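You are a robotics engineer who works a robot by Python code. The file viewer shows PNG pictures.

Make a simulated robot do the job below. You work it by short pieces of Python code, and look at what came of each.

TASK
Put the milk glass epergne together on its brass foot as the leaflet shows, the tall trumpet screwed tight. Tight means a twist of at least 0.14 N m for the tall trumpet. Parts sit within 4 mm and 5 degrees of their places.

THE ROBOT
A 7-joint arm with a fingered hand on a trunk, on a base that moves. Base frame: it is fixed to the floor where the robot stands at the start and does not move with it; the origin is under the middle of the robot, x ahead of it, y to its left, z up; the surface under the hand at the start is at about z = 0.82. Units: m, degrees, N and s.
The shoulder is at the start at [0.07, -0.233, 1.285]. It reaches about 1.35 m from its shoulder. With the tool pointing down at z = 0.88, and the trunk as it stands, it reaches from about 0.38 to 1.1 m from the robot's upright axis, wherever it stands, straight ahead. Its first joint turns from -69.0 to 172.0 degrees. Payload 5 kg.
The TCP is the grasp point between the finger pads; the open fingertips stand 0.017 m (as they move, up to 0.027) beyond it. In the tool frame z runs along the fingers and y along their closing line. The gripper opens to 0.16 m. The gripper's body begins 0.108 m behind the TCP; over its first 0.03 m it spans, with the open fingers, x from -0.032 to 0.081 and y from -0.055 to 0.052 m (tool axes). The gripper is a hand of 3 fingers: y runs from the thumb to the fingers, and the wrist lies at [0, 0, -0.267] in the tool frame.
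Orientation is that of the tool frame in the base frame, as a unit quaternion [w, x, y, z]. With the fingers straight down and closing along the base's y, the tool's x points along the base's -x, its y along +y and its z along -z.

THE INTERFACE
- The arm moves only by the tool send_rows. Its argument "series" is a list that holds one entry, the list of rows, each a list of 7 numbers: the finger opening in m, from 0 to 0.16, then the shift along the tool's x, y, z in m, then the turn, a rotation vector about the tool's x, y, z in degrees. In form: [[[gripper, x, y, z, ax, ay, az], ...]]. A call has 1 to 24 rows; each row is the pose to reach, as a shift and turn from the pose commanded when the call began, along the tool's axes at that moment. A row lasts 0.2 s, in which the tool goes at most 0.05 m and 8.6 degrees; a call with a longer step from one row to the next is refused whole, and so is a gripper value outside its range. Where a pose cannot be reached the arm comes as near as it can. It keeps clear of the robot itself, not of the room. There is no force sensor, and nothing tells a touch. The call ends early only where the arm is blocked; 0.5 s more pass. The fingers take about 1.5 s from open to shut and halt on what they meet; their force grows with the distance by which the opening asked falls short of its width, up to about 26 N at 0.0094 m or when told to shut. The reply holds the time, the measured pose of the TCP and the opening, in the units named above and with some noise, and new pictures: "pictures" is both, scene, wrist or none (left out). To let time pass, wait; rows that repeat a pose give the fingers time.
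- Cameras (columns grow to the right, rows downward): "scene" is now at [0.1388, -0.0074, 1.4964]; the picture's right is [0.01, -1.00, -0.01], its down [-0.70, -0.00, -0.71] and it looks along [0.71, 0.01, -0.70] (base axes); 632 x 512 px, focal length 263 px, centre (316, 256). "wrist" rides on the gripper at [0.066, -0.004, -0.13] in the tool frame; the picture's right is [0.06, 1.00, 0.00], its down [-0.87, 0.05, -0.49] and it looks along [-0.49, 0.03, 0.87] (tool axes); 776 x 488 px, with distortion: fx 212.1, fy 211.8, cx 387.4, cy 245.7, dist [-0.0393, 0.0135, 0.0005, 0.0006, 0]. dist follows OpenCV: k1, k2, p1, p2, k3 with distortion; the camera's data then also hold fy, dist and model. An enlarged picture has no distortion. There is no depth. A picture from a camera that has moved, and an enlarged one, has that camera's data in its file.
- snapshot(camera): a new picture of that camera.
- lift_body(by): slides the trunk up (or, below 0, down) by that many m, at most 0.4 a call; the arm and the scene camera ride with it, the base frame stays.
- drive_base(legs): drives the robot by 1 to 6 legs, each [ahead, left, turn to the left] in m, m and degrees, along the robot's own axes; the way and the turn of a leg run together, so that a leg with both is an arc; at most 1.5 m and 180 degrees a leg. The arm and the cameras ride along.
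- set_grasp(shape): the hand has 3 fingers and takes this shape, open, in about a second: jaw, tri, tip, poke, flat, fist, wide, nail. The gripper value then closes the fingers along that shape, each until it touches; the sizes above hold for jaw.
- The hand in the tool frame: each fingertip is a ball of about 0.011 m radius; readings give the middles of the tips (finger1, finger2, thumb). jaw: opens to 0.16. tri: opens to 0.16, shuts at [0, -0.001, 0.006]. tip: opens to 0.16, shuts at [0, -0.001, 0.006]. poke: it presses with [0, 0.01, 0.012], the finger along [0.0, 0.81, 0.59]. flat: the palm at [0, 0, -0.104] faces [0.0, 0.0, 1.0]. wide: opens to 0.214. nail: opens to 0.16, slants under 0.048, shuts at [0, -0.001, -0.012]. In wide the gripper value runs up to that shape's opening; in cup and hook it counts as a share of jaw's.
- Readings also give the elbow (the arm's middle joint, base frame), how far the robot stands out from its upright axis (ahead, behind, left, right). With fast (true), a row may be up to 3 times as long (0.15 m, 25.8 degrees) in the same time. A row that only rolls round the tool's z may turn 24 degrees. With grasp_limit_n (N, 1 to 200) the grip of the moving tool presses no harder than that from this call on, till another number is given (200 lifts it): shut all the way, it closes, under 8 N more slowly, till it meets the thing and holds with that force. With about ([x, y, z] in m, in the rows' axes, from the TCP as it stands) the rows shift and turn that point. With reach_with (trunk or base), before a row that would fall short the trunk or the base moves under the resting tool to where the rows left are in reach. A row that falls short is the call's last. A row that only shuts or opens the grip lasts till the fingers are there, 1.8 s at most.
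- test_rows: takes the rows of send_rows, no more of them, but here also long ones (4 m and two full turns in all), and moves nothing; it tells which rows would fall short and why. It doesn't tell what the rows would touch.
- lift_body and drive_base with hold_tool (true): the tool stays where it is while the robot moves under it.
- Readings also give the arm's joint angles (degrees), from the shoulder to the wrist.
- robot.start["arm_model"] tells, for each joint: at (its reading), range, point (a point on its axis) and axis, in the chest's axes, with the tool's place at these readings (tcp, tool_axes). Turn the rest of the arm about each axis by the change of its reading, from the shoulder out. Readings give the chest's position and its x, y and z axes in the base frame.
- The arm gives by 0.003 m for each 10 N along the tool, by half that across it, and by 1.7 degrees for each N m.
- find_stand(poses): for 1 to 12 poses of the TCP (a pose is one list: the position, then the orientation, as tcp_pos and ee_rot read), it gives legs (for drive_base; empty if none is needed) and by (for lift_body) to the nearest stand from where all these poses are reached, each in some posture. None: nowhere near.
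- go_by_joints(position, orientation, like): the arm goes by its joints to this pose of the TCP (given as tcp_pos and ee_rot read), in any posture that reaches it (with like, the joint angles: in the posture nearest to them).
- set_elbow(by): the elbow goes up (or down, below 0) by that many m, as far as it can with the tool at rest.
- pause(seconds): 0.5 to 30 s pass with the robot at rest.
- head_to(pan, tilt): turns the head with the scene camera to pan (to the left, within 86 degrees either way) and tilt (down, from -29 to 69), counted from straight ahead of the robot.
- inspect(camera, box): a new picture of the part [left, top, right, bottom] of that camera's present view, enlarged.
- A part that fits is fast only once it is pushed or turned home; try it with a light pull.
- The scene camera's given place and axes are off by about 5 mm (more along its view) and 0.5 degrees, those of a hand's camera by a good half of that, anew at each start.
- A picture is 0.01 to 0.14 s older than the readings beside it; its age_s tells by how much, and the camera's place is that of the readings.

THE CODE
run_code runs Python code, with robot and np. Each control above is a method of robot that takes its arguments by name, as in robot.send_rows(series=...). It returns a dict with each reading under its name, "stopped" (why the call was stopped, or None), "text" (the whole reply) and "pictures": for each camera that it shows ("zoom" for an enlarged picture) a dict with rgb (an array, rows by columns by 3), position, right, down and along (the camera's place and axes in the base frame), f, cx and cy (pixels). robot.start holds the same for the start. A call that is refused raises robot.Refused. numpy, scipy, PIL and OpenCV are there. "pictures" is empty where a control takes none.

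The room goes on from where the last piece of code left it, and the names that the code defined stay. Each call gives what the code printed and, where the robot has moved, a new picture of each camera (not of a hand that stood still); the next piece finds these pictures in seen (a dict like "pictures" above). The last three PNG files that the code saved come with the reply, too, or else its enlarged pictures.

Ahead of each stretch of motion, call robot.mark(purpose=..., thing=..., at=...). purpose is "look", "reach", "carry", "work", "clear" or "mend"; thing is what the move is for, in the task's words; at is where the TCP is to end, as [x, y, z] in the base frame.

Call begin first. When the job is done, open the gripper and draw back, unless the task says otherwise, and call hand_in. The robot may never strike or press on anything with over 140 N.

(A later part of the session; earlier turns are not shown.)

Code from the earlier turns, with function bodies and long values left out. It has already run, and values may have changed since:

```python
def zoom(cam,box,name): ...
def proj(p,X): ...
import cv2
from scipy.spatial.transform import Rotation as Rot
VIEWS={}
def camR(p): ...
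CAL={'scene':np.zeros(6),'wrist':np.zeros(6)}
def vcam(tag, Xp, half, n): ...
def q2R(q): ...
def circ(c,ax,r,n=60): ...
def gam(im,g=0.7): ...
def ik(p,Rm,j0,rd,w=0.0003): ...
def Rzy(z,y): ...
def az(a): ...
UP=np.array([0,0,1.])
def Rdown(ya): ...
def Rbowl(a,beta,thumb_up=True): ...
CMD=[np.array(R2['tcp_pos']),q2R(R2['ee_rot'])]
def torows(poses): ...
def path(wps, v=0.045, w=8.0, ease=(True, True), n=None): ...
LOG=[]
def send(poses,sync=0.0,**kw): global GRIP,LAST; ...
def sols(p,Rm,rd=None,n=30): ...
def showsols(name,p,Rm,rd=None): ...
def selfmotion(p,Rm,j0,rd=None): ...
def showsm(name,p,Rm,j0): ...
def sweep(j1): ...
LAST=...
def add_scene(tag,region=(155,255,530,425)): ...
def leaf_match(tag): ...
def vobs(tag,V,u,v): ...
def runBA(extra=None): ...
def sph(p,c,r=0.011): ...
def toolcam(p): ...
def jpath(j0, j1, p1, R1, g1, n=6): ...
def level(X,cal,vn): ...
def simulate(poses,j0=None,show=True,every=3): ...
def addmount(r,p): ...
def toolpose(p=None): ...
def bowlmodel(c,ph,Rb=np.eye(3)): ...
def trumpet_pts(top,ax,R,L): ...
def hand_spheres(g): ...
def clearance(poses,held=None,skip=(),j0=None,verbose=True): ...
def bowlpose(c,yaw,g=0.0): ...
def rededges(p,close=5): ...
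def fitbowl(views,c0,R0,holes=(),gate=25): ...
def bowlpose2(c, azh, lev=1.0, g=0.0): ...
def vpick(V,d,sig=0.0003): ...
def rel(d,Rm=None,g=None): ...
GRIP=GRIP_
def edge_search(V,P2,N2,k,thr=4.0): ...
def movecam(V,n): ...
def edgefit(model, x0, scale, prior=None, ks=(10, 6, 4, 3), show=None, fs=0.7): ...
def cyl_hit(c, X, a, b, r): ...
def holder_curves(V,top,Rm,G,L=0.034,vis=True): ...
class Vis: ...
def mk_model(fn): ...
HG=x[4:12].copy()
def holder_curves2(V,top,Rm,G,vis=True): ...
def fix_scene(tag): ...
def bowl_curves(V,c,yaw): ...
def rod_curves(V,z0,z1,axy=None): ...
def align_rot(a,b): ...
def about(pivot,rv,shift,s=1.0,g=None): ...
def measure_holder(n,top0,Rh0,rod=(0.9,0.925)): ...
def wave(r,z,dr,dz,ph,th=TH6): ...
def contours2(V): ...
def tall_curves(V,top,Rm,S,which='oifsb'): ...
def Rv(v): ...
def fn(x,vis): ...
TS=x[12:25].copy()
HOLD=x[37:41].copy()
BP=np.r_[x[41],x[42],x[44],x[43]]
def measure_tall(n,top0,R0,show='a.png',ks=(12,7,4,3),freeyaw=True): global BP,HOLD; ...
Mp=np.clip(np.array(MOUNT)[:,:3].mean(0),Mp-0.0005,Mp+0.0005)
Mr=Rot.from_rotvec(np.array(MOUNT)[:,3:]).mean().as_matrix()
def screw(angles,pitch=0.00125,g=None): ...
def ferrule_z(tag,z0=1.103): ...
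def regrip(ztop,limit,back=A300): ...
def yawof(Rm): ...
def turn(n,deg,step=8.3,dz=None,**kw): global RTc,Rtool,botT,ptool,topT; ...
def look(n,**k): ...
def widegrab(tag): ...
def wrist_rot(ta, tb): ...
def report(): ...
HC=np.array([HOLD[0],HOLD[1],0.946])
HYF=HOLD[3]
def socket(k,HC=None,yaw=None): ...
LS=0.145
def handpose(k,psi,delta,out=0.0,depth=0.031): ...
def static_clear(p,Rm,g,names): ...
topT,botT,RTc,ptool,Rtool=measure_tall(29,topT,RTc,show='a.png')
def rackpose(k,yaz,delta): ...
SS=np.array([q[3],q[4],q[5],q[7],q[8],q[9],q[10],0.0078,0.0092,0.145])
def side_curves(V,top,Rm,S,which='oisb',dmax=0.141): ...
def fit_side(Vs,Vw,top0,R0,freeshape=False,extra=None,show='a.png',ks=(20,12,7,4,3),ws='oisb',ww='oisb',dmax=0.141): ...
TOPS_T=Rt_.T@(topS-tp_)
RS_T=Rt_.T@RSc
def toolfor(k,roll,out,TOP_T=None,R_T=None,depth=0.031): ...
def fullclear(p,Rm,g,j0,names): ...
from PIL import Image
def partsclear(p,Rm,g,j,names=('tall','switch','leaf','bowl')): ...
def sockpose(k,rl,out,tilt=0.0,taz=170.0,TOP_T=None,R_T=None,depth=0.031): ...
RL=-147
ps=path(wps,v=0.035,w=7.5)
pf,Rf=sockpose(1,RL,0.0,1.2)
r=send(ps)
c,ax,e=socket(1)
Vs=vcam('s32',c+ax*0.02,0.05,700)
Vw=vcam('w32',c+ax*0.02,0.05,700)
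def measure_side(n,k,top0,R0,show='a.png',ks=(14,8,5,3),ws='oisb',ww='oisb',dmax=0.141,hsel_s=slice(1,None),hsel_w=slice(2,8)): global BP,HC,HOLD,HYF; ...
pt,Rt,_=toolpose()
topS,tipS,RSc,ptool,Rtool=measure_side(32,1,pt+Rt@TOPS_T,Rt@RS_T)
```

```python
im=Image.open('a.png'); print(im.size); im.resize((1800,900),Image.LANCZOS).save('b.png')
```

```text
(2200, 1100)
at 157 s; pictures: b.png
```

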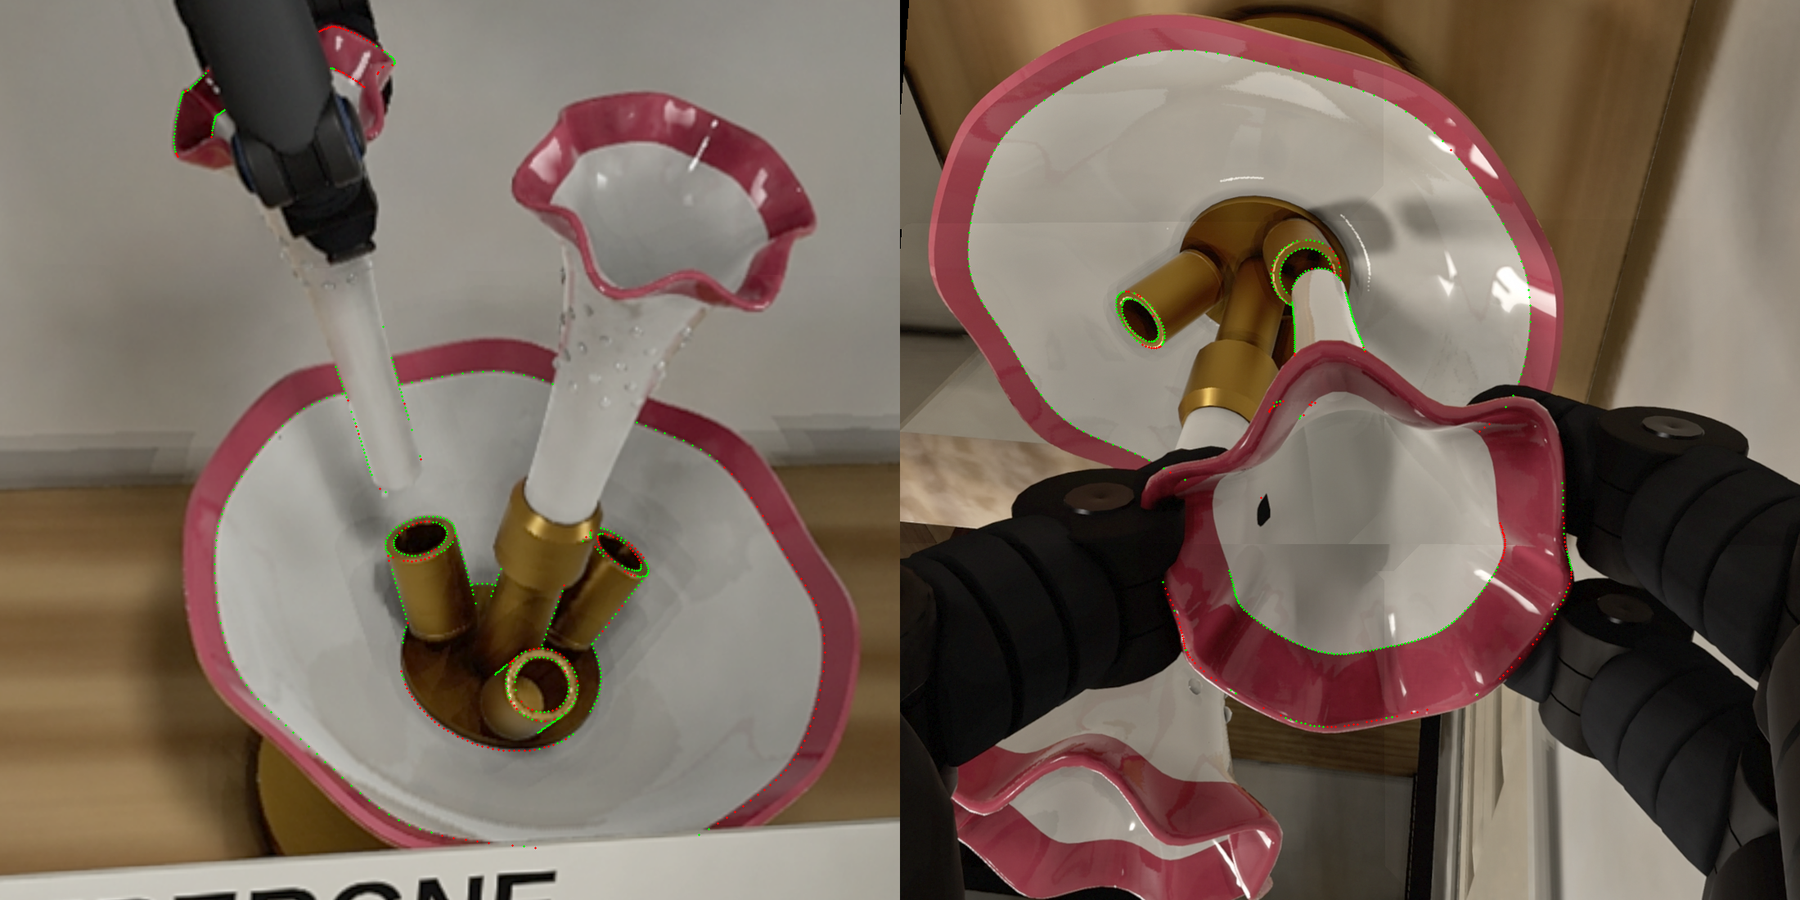

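```python
c2,ax2,e2=socket(2); V=vcam('s32',c2,0.02,500); im=gam(V['rgb']).copy(); im=np.clip((im/255.)**0.7*255,0,255).astype(np.uint8)
for d,col in ((0.026,(255,0,0)),(0.031,(0,255,0)),(0.036,(0,128,255))):
    for u,v in proj(V,circ(c2-ax2*d,ax2,0.0084,30)): cv2.circle(im,(int(u),int(v)),1,col,-1)
Image.fromarray(im).resize((900,900)).save('c.png')
def aim(k,along,tilt=0.0,taz=170.0,off=(0,0),g=None):
    # pose to command so that the held trumpet's tip stands 'along' outside the mouth
    c,ax,e=socket(k); tg=np.cross(UP,e); rd=np.cross(tg,ax); u=np.cross(ax,az(taz)); u/=np.linalg.norm(u)
    a=Rv(u*np.radians(tilt))@ax; v=np.cross(REF['ax'],a); Rr=Rv(v/max(np.linalg.norm(v),1e-9)*np.arcsin(np.linalg.norm(v)))
    return (c+ax*along+rd*off[0]+tg*off[1]+Rr@(REF['p']-REF['tip']),Rr@REF['R'],GRIP if g is None else g)
def setref(tip,Rm):
    global REF; REF=dict(tip=tip.copy(),ax=Rm[:,2].copy(),p=CMD[0].copy(),R=CMD[1].copy())
setref(tipS,RSc)
ps=path([aim(1,0.004,3.0)],v=0.007,w=1.0); print(len(ps))
print(partsclear(ps[-1][0],ps[-1][1],0.033,ik(ps[-1][0],ps[-1][1],np.array(LAST['joint angles']),LAST)[0]))
t=robot.test_rows(series=[torows(ps)])['text']; print(t)
assert t.startswith('every')
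p0,R0_=CMD[0].copy(),CMD[1].copy()
send(ps)
Rr=CMD[1]@R0_.T
topS,tipS,RSc,ptool,Rtool=measure_side(33,1,CMD[0]+Rr@(topS-p0),Rr@RSc)
def pair(n,X,half=0.025,name='d.png'):
    Vs=vcam(f's{n}',X,half,600); Vw=vcam(f'w{n}',X,half,600); Image.fromarray(np.hstack([gam(Vs['rgb']),gam(Vw['rgb'])]).astype(np.uint8)).save(name)
pair(33,socket(1)[0]); Image.open('a.png').resize((1800,900),Image.LANCZOS).save('b.png')
```

```text
5
{'tall': 37, 'switch': 129, 'leaf': 198, 'bowl': 91, 'w_hand': 28, 'w_j6': 26, 'w_j5': 31}
every row is in reach
fingertips at the last pose, as now bent (base frame): [[1.017, -0.259, 1.033], [1.015, -0.285, 1.049], [0.965, -0.27, 1.047]]
t 158.4 tcp [0.9951, -0.2698, 1.0481] dev mm [3.  1.2 0.4] deg [ 0.08 -0.27  0.08] w 0.0321 j [100.9, 11.8, -136.6, 72.6, -77.5, 13.9, 145.7] stopped None
s33 90 [ 0.05  0.05 -0.03] [ 0.007 -0.001  0.001]
top [ 0.9962 -0.2587  1.0619] tip off (radial,tangent,along) mm [ 1.92 -1.38  3.72] tilt (rad,tan) deg [-1.46  3.02]
  top in tool [ 0.0034 -0.     -0.0168] axis in tool [-0.067   0.1068 -0.992 ] tool-CMD [2.5 1.6 0.9] [ 0.13 -0.31  0.13] holder [  0.9413  -0.3474   0.9458 294.8078] bowl [ 0.9415 -0.347  74.0561  0.8907] cam [ 0.4  0.6 -0.1 -0.8  1.3 -0.9]
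at 158 s; pictures: scene, wrist, c.png, d.png, b.png
```

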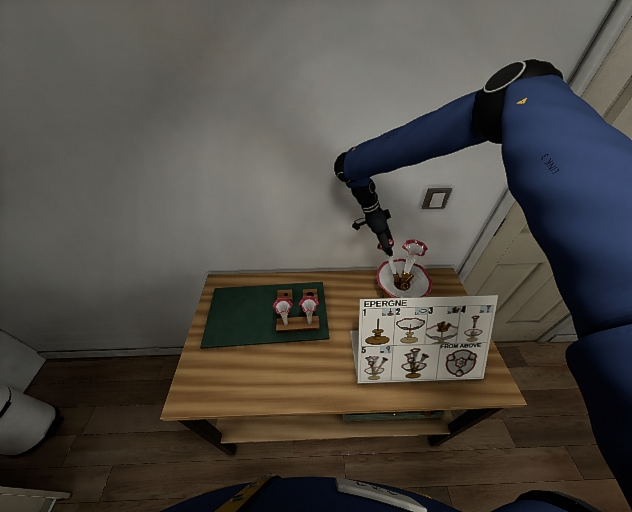

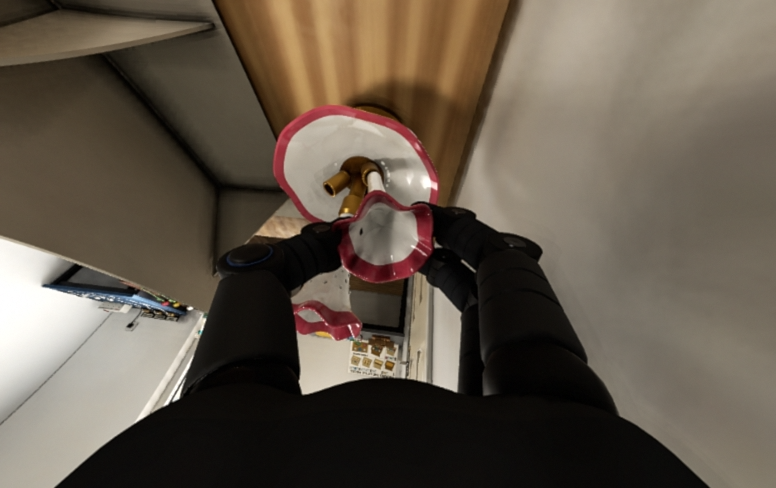

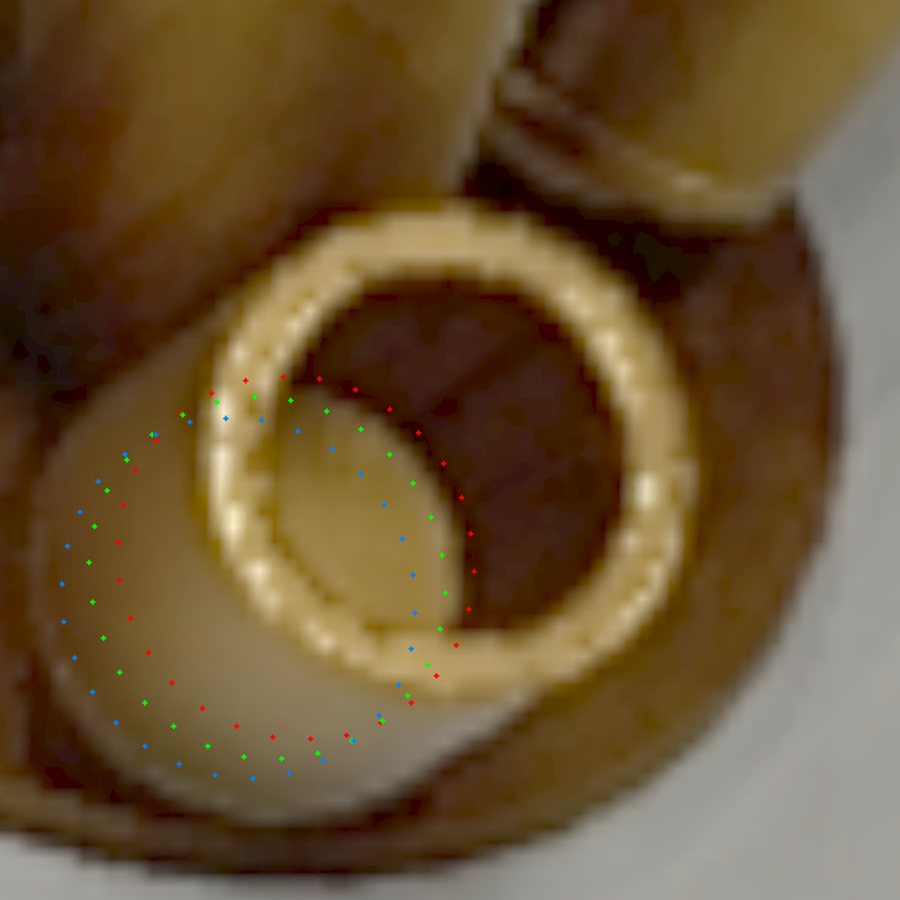

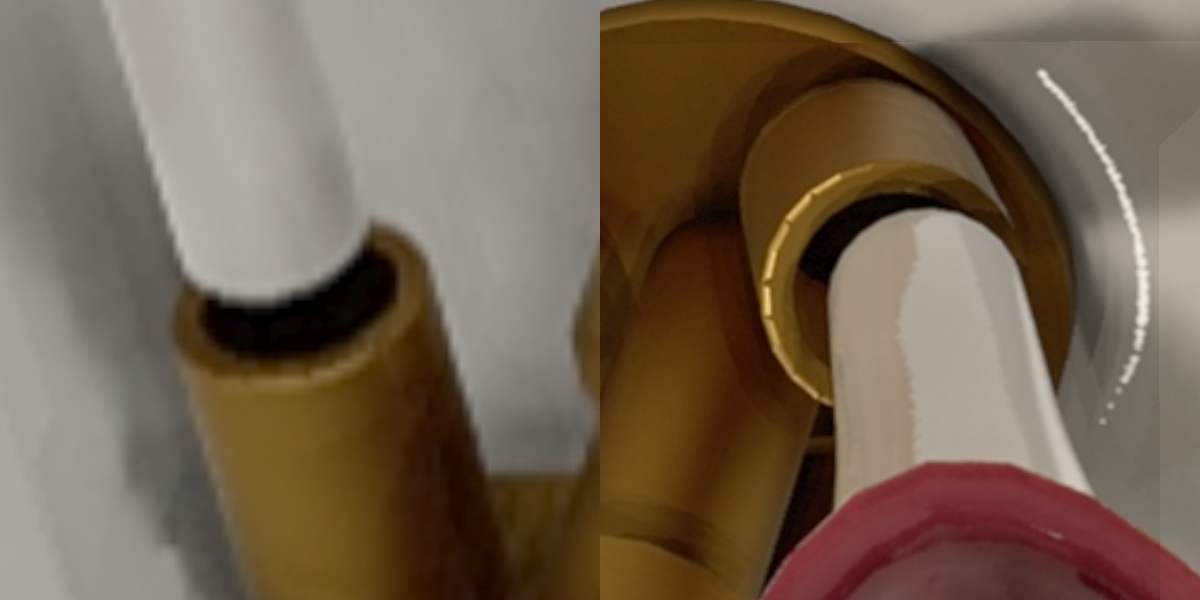

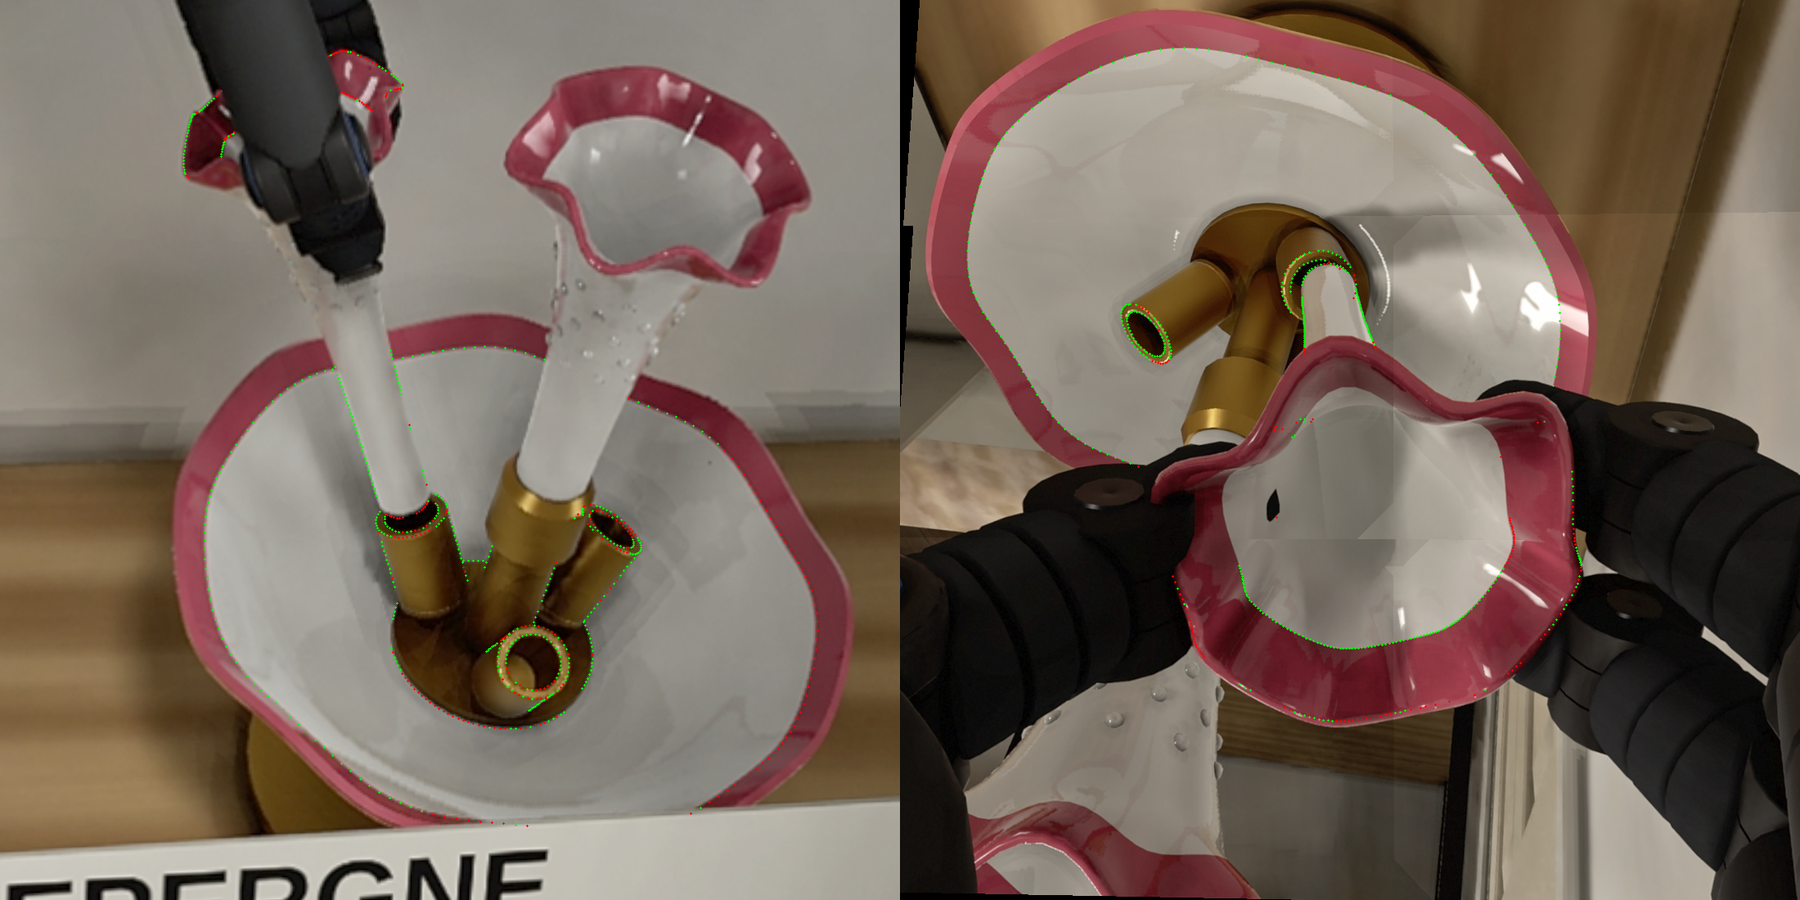

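```python
DEPTH=0.028
def step(k,n,wps,v=0.004,w=0.7,N=None,half=0.025,**kw):
    global topS,tipS,RSc,ptool,Rtool
    ps=path(wps,v=v,w=w,n=N); t=robot.test_rows(series=[torows(ps[:24])])['text']; assert t.startswith('every'),t
    p0,R0_=CMD[0].copy(),CMD[1].copy(); send(ps); Rr=CMD[1]@R0_.T
    topS,tipS,RSc,ptool,Rtool=measure_side(n,k,CMD[0]+Rr@(topS-p0),Rr@RSc,**kw)
    pair(n,socket(k)[0],half); setref(tipS,RSc)
setref(tipS,RSc)
step(1,34,[aim(1,0.002,2.8)],N=2)
```

```text
t 159.1 tcp [0.9925, -0.2708, 1.0454] dev mm [ 1.8  1.3 -1.3] deg [-0.18 -0.32  0.2 ] w 0.0305 j [100.7, 11.5, -136.8, 72.2, -77.9, 14.1, 145.4] stopped None
s34 90 [-0.01  0.03 -0.07] [0.004 0.002 0.002]
top [ 0.994  -0.2592  1.0606] tip off (radial,tangent,along) mm [ 2.05 -1.42  1.88] tilt (rad,tan) deg [-1.83  3.57]
  top in tool [ 0.0035 -0.0007 -0.0167] axis in tool [-0.0751  0.0868 -0.9934] tool-CMD [2.2 2.1 0.7] [-0.2  -0.32  0.38] holder [  0.9412  -0.3474   0.9459 294.8132] bowl [ 0.9414 -0.347  74.0444  0.8908] cam [ 1.6  0.2 -0.5  0.1  1.8 -0.9]
at 159 s; pictures: scene, wrist, d.png
```

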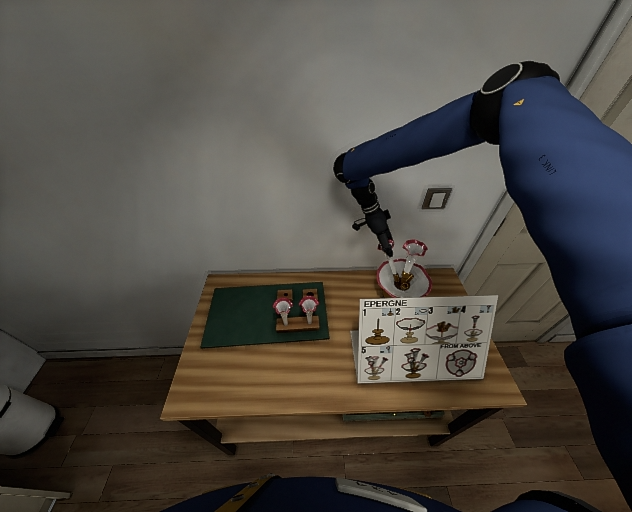

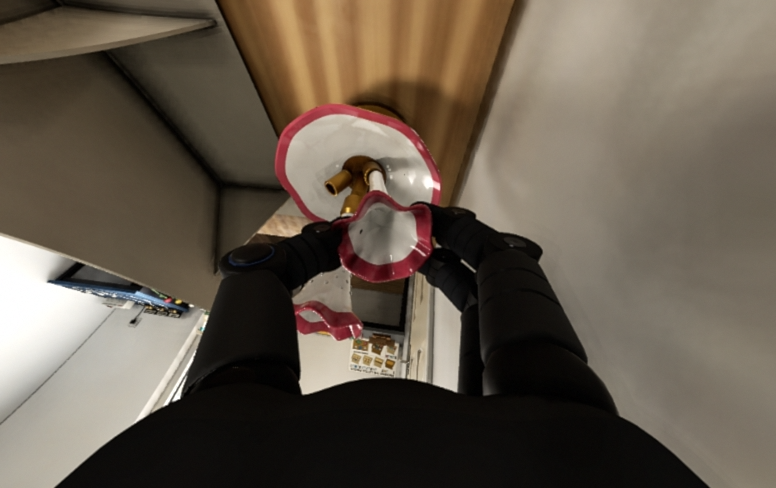

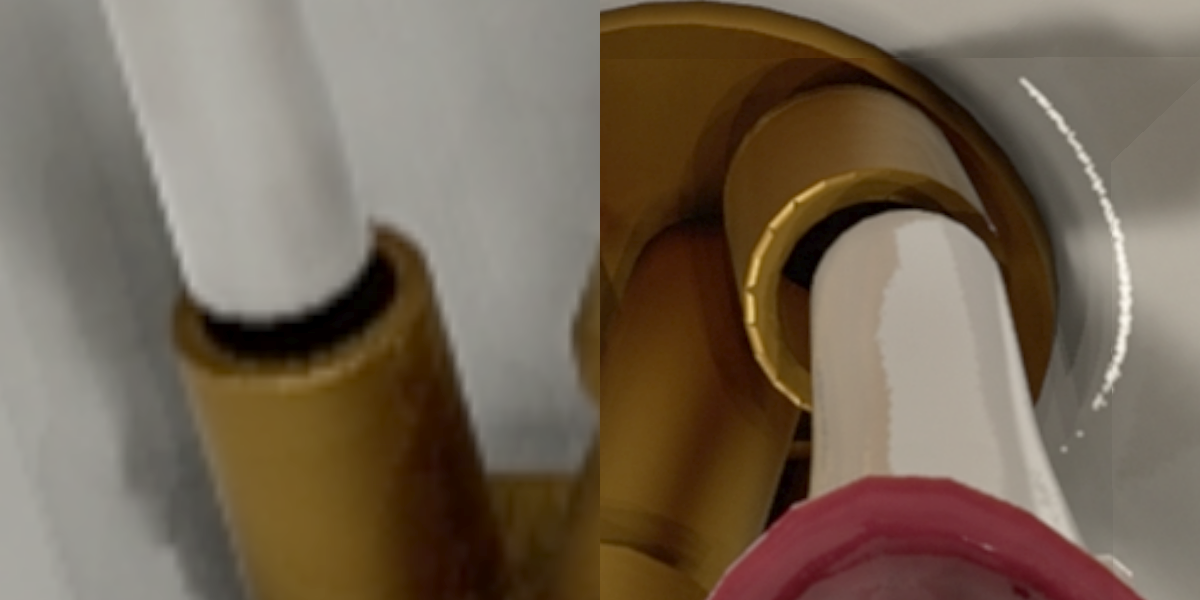

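```python
for l in LOG[-5:]: print(l[2]['t'],l[2]['width'],l[2]['fingertips'])
c,ax,e=socket(1)
ims=[]
for n in (33,34):
    row=[]
    for cam in 'sw':
        V=vcam(f'{cam}{n}',c,0.016,640); im=gam(V['rgb']).copy()
        if n==34:
            for C,col in ((circ(tipS,RSc[:,2],0.0079,40),(0,255,0)),(circ(c,ax,0.0084,40),(255,0,0))):
                for u,v in proj(V,C): cv2.circle(im,(int(u),int(v)),1,col,-1)
        row.append(im)
    ims.append(np.hstack(row))
Image.fromarray(np.vstack(ims).astype(np.uint8)).save('e.png')
z=zoom('wrist',(300,150,480,300),'f.png')
```

```text
151.1 0.0472 [[0.0155, 0.0308, 0.0061], [-0.0151, 0.0354, 0.0068], [-0.0006, -0.0383, 0.0054]]
152.9 0.0334 [[0.0143, 0.0249, 0.0065], [-0.0151, 0.0216, 0.0039], [0.0, -0.0277, 0.0043]]
157.2 0.0321 [[0.0143, 0.0249, 0.0065], [-0.0153, 0.0209, 0.0033], [0.0, -0.0277, 0.0043]]
158.4 0.0321 [[0.0143, 0.0249, 0.0065], [-0.0153, 0.0209, 0.0033], [0.0, -0.0277, 0.0043]]
159.1 0.0305 [[0.0151, 0.0244, 0.0061], [-0.0153, 0.0209, 0.0033], [-0.0006, -0.0287, 0.0049]]
at 159 s; pictures: e.png, f.png
```

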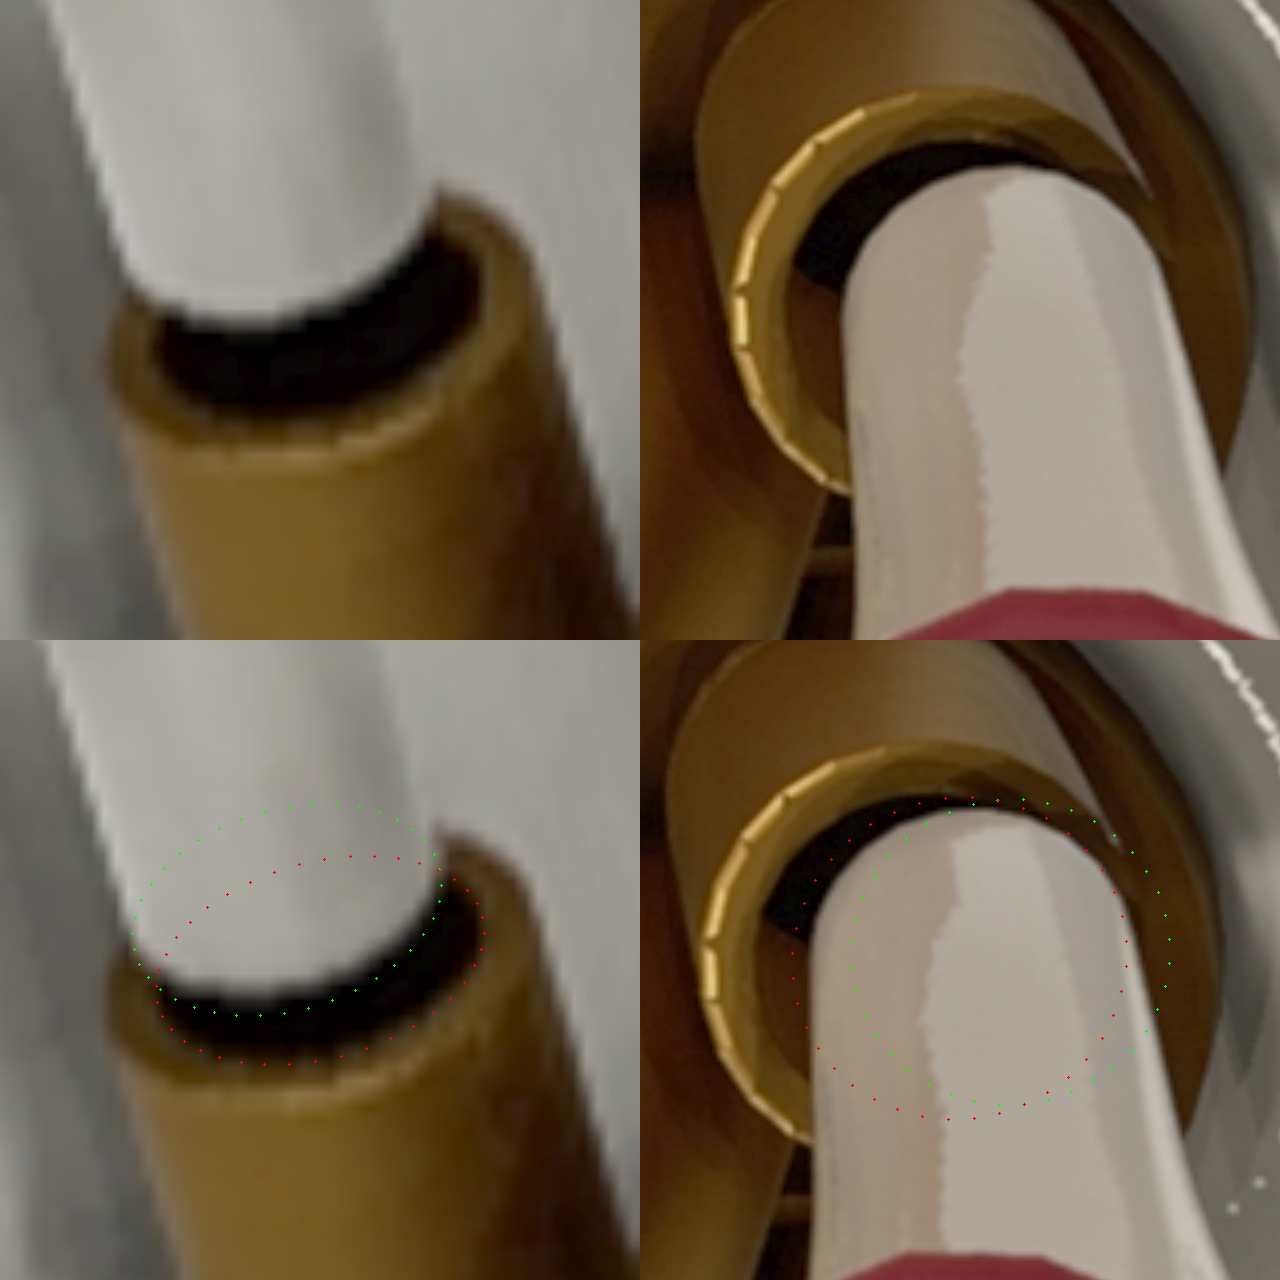

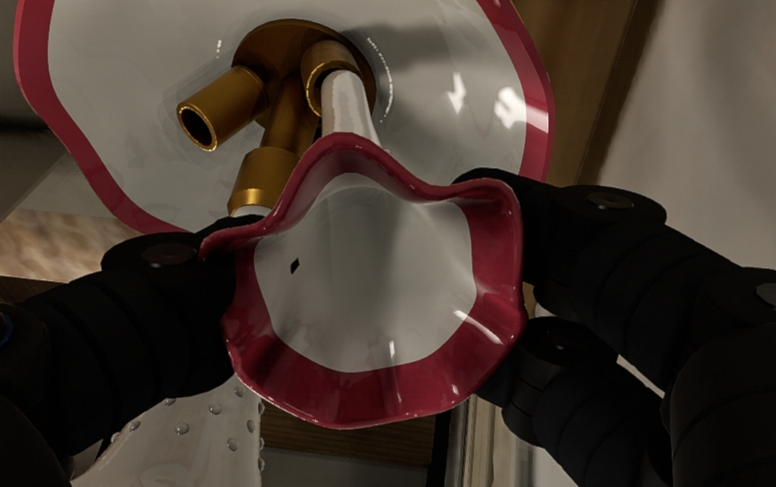

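```python
step(1,35,[aim(1,0.003,3.0)],N=3); print(LAST['fingertips'])
```

```text
t 160.1 tcp [0.9922, -0.2704, 1.0491] dev mm [1.1 1.8 1. ] deg [0.2  0.01 0.08] w 0.0304 j [100.5, 11.1, -136.8, 70.9, -78.7, 15.6, 144.2] stopped None
s35 90 [ 0.04  0.04 -0.04] [0.008 0.    0.003]
top [ 0.9939 -0.2598  1.0627] tip off (radial,tangent,along) mm [-0.38  1.22  3.21] tilt (rad,tan) deg [-1.41  2.39]
  top in tool [ 0.0033 -0.0006 -0.0165] axis in tool [-0.0765  0.0869 -0.9933] tool-CMD [1.4 2.  1.4] [ 0.14 -0.19  0.27] holder [  0.9412  -0.3473   0.9459 294.8619] bowl [ 0.9413 -0.347  74.0714  0.8909] cam [ 1.6  1.2 -0.2 -0.3  1.9 -0.5]
[[0.0151, 0.0244, 0.0061], [-0.0153, 0.0209, 0.0033], [-0.0006, -0.0287, 0.0049]]
at 160 s; pictures: scene, wrist, d.png
```

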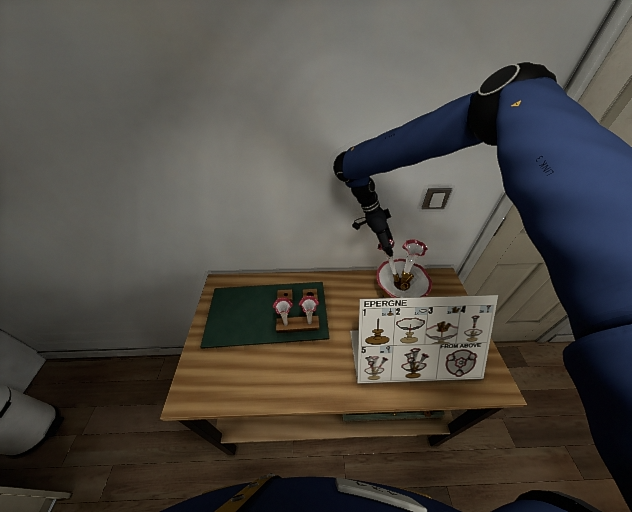

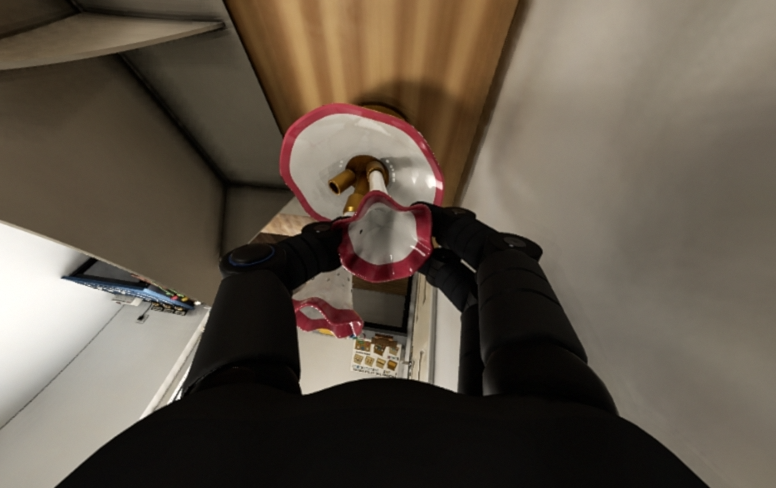

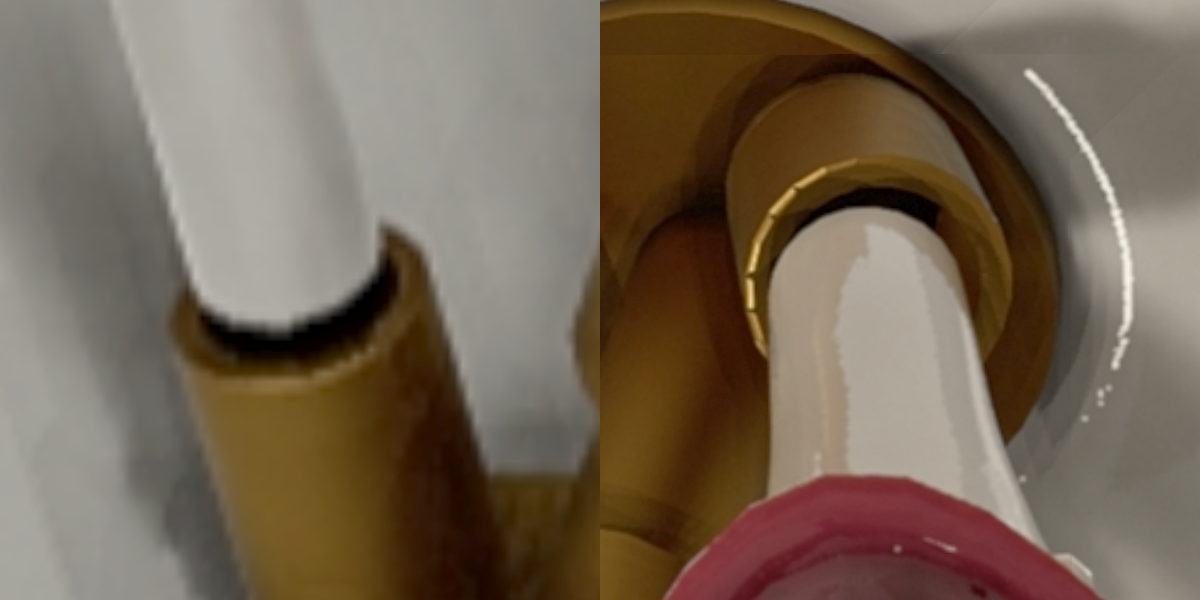

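```python
step(1,36,[aim(1,0.001,2.5,off=(-0.0001,0.0004)),aim(1,-0.009,1.8,off=(-0.0001,0.0004))],N=5,ww='ois',ws='ois',dmax=0.13); print(LAST['fingertips'])
```

```text
t 161.5 tcp [0.9938, -0.2756, 1.0374] dev mm [3.  1.3 0.9] deg [ 0.04 -0.37 -0.01] w 0.0302 j [99.2, 10.7, -137.2, 69.0, -78.9, 16.0, 143.4] stopped None
s36 90 [0.05 0.02 0.01] [ 0.005  0.003 -0.   ]
top [ 0.9951 -0.2641  1.0513] tip off (radial,tangent,along) mm [ 0.8  -0.41 -8.21] tilt (rad,tan) deg [-0.8   1.71]
  top in tool [ 0.0032 -0.0007 -0.0164] axis in tool [-0.0781  0.0872 -0.9931] tool-CMD [2.7 2.3 1.8] [ 0.05 -0.4   0.05] holder [  0.9412  -0.3474   0.9458 294.8457] bowl [ 0.9414 -0.347  74.0173  0.8908] cam [ 1.3  0.9 -1.3 -1.2  1.8 -0.8]
[[0.0151, 0.0244, 0.0061], [-0.0153, 0.0209, 0.0033], [-0.0006, -0.0287, 0.0049]]
at 161 s; pictures: scene, wrist, d.png
```

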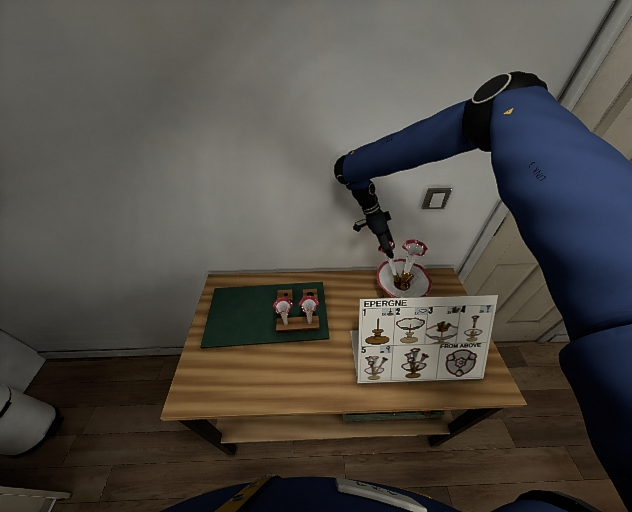

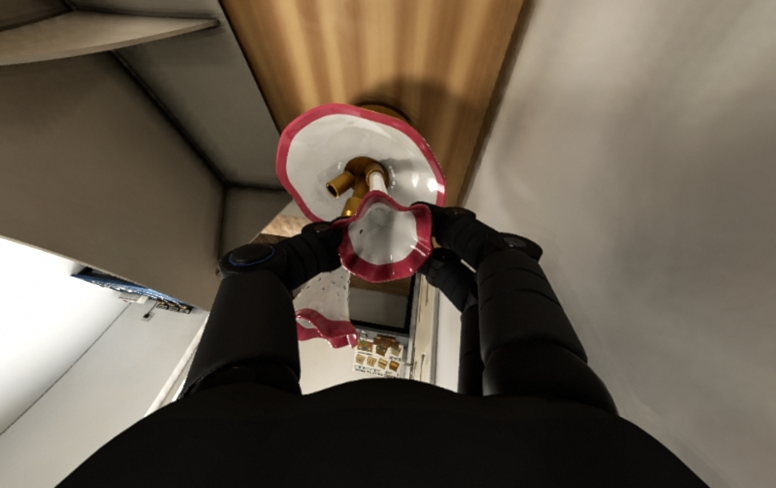

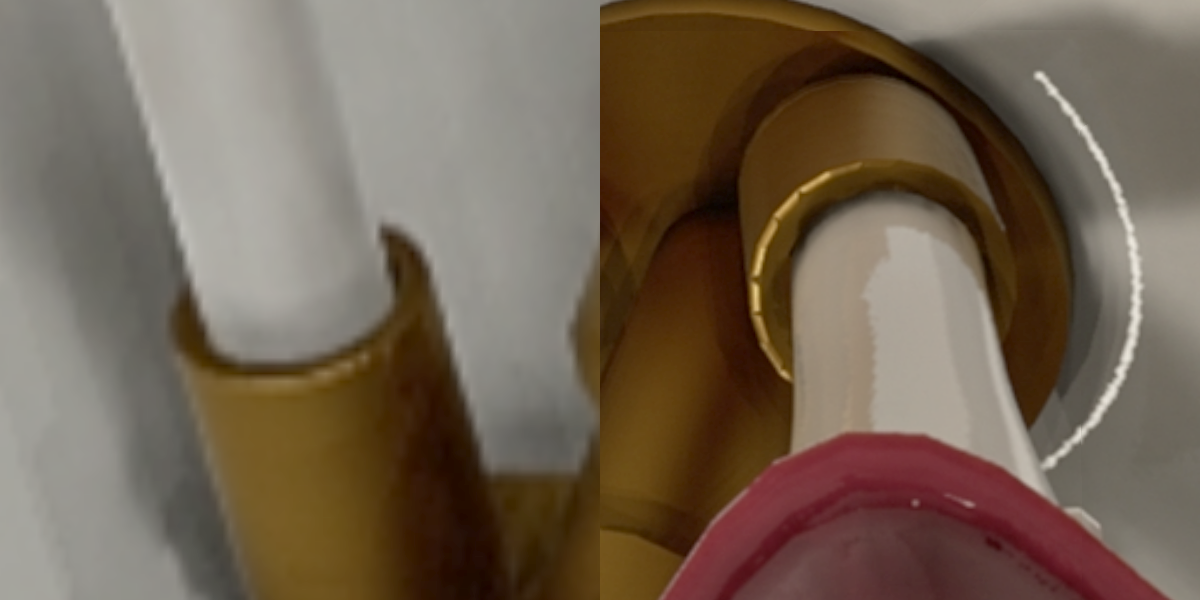

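```python
w=[aim(1,-0.018,1.1,off=(0.0003,-0.0001)),aim(1,-0.030,0.7,off=(0.0003,-0.0001))]
print(partsclear(w[-1][0]+np.array([0.003,0.001,0]),w[-1][1],0.033,ik(w[-1][0],w[-1][1],np.array(LAST['joint angles']),LAST)[0]))
step(1,37,w,N=7,ww='ois',ws='ois',dmax=0.112); print(LAST['fingertips'])
Image.open('a.png').resize((1800,900),Image.LANCZOS).save('b.png')
```

```text
{'tall': 35, 'switch': 124, 'leaf': 200, 'bowl': 58, 'w_hand': 22, 'w_j6': 12, 'w_j5': 16}
t 163.1 tcp [0.9861, -0.2823, 1.0193] dev mm [-0.9  3.5  2.4] deg [-0.07 -0.16  0.25] w 0.0302 j [97.3, 9.7, -138.8, 66.0, -78.2, 17.6, 141.7] stopped None
s37 90 [0.03 0.02 0.01] [ 0.008  0.001 -0.002]
top [ 0.9895 -0.2708  1.0335] tip off (radial,tangent,along) mm [  3.86  -5.7  -28.03] tilt (rad,tan) deg [-1.76  0.69]
  top in tool [ 0.0032 -0.001  -0.0176] axis in tool [-0.0876  0.0377 -0.9954] tool-CMD [0.7 3.9 2.7] [-0.3  -0.26  0.2 ] holder [  0.9407  -0.3472   0.946  299.8819] bowl [ 0.9414 -0.347  73.8559  0.891 ] cam [ 2.   0.5 -0.  -1.3  1.1 -1.7]
[[0.0151, 0.0244, 0.0061], [-0.0153, 0.0209, 0.0033], [-0.0006, -0.0287, 0.0049]]
at 163 s; pictures: scene, wrist, d.png, b.png
```

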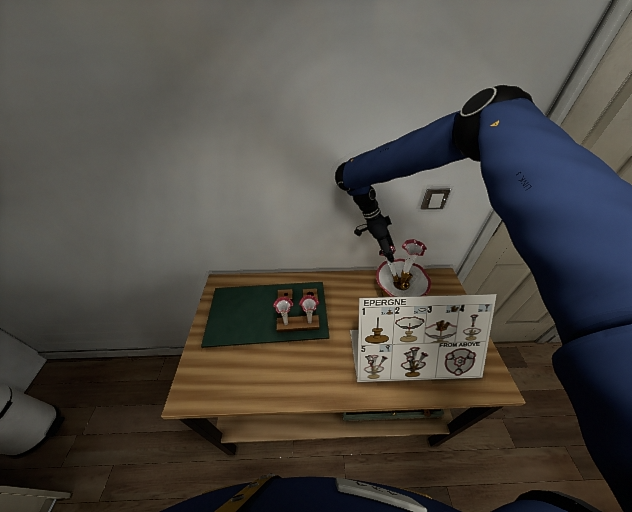

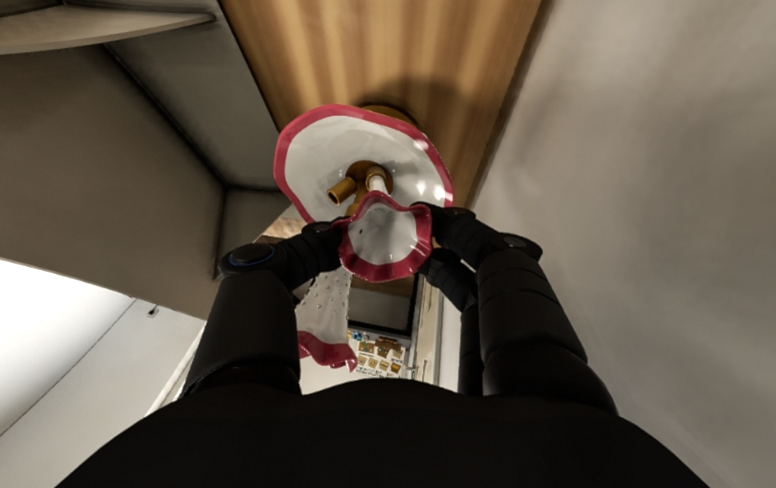

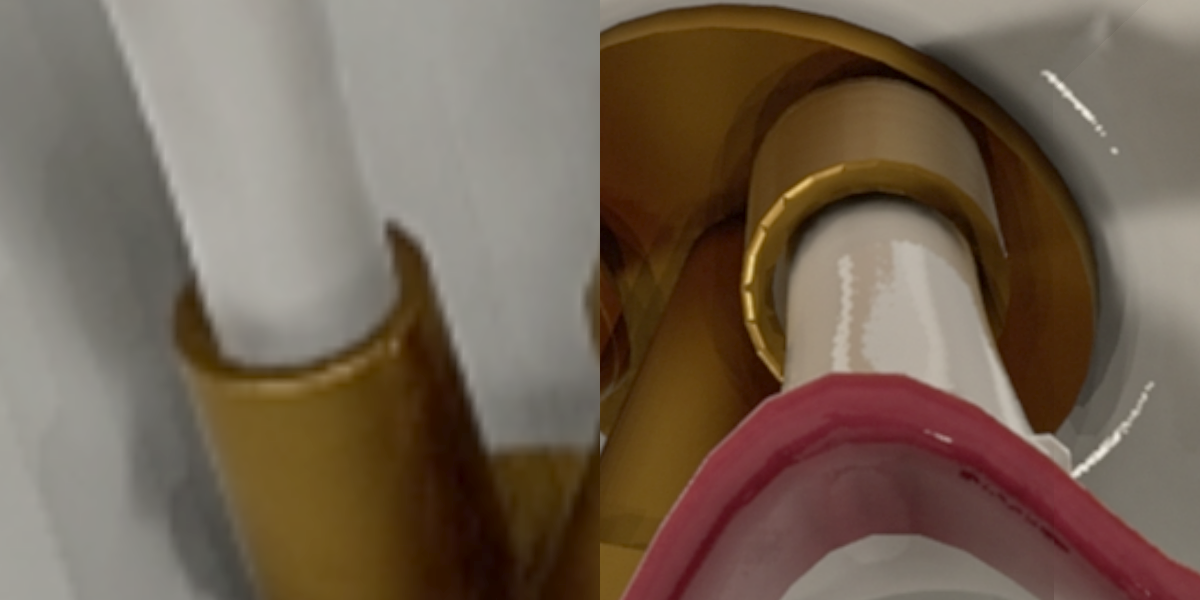

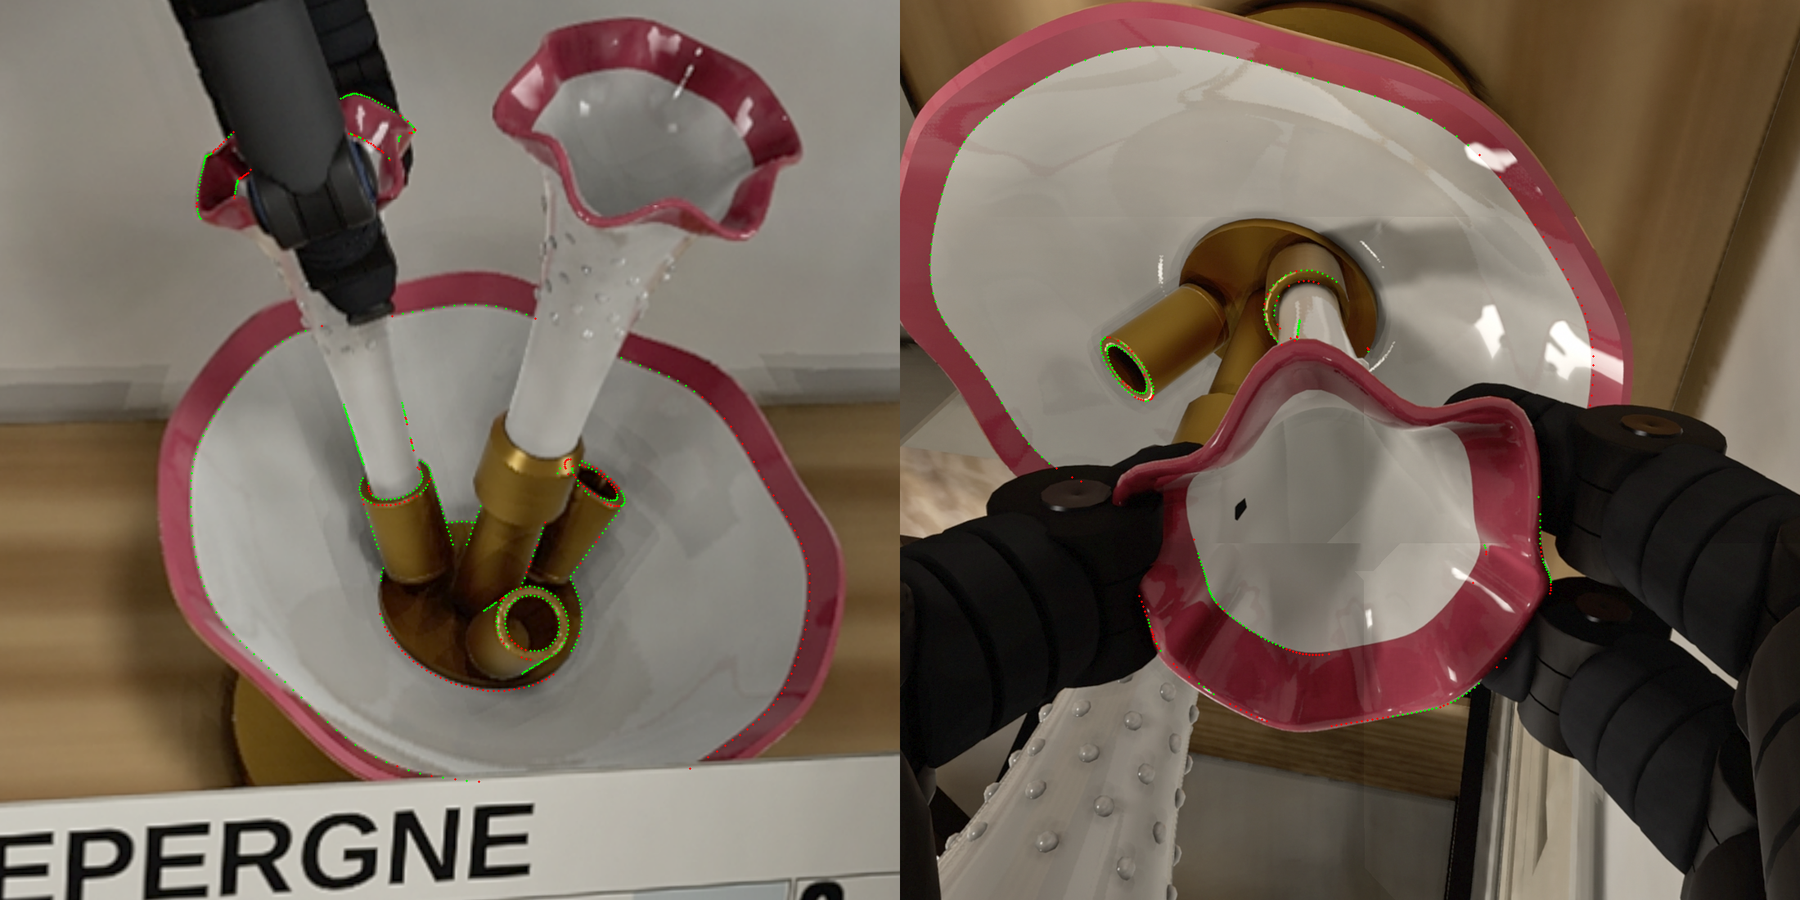

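```python
def tall_yaw(n,show=None,y0=54.45):
    Vs=vcam(f's{n}',topT,0.06,700); edge_search(Vs,np.zeros((2,2)),np.ones((2,2)),3); Vs['dark']=70
    fn=lambda x: tall_curves(Vs,np.array([x[0],x[1],topT[2]]),Rot.from_euler('z',x[2],degrees=True).as_matrix(),TS,'oi')
    x,sd=edgefit(fn,[topT[0],topT[1],y0],[.001,.001,1],ks=(20,12,7,4,3),show=show); return x,sd
print(topT,np.degrees(np.arctan2(RTc[1,0],RTc[0,0])))
for n in (32,33,34,35,36,37): print(n,*tall_yaw(n,show='g.png' if n==37 else None))
ims=[gam(vcam(f's{n}',np.array([0.941,-0.347,1.0]),0.11,800)['rgb']) for n in (36,37)]
Image.fromarray(np.hstack(ims).astype(np.uint8)).save('e.png')
print(LAST['text'])
```

```text
[ 0.9412 -0.3471  1.0984] 54.44613188914802
32 [ 0.9414 -0.3471 53.3216] [0.     0.     0.2354]
33 [ 0.9414 -0.3472 53.2995] [0.     0.     0.2279]
34 [ 0.9415 -0.3472 53.2692] [0.     0.     0.2037]
35 [ 0.9414 -0.3471 53.1834] [0.     0.     0.2067]
36 [ 0.9414 -0.3471 53.4698] [0.   0.   0.24]
37 [ 0.9414 -0.3471 53.3547] [0.     0.     0.2237]
t: 163.1
tcp_pos: [0.9861, -0.2823, 1.0193]
ee_rot: [0.107, 0.686, 0.682, -0.23]
width: 0.0302
shape: jaw
fingertips: [[0.0151, 0.0244, 0.0061], [-0.0153, 0.0209, 0.0033], [-0.0006, -0.0287, 0.0049]]
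joint angles: [97.3, 9.7, -138.8, 66.0, -78.2, 17.6, 141.7]
elbow: [0.7454, -0.3017, 1.5731]
joints allow a turn about the tool's z of: [30.0, -310.0]
trunk travel left (down, up): [-0.919, 0.021]
robot x, y, heading: [0.1235, -0.0029, 0.2]
stands out: [0.976, 0.28, 0.28, 0.406]
chest position: [0.1188, -0.0043, 1.529]
chest axes: [[1.0, -0.0004, 0.0004], [0.0004, 1.0, 0.0026], [-0.0004, -0.0026, 1.0]]
head pan, tilt: [0.5, 44.5]
at 163 s; pictures: g.png, e.png
```

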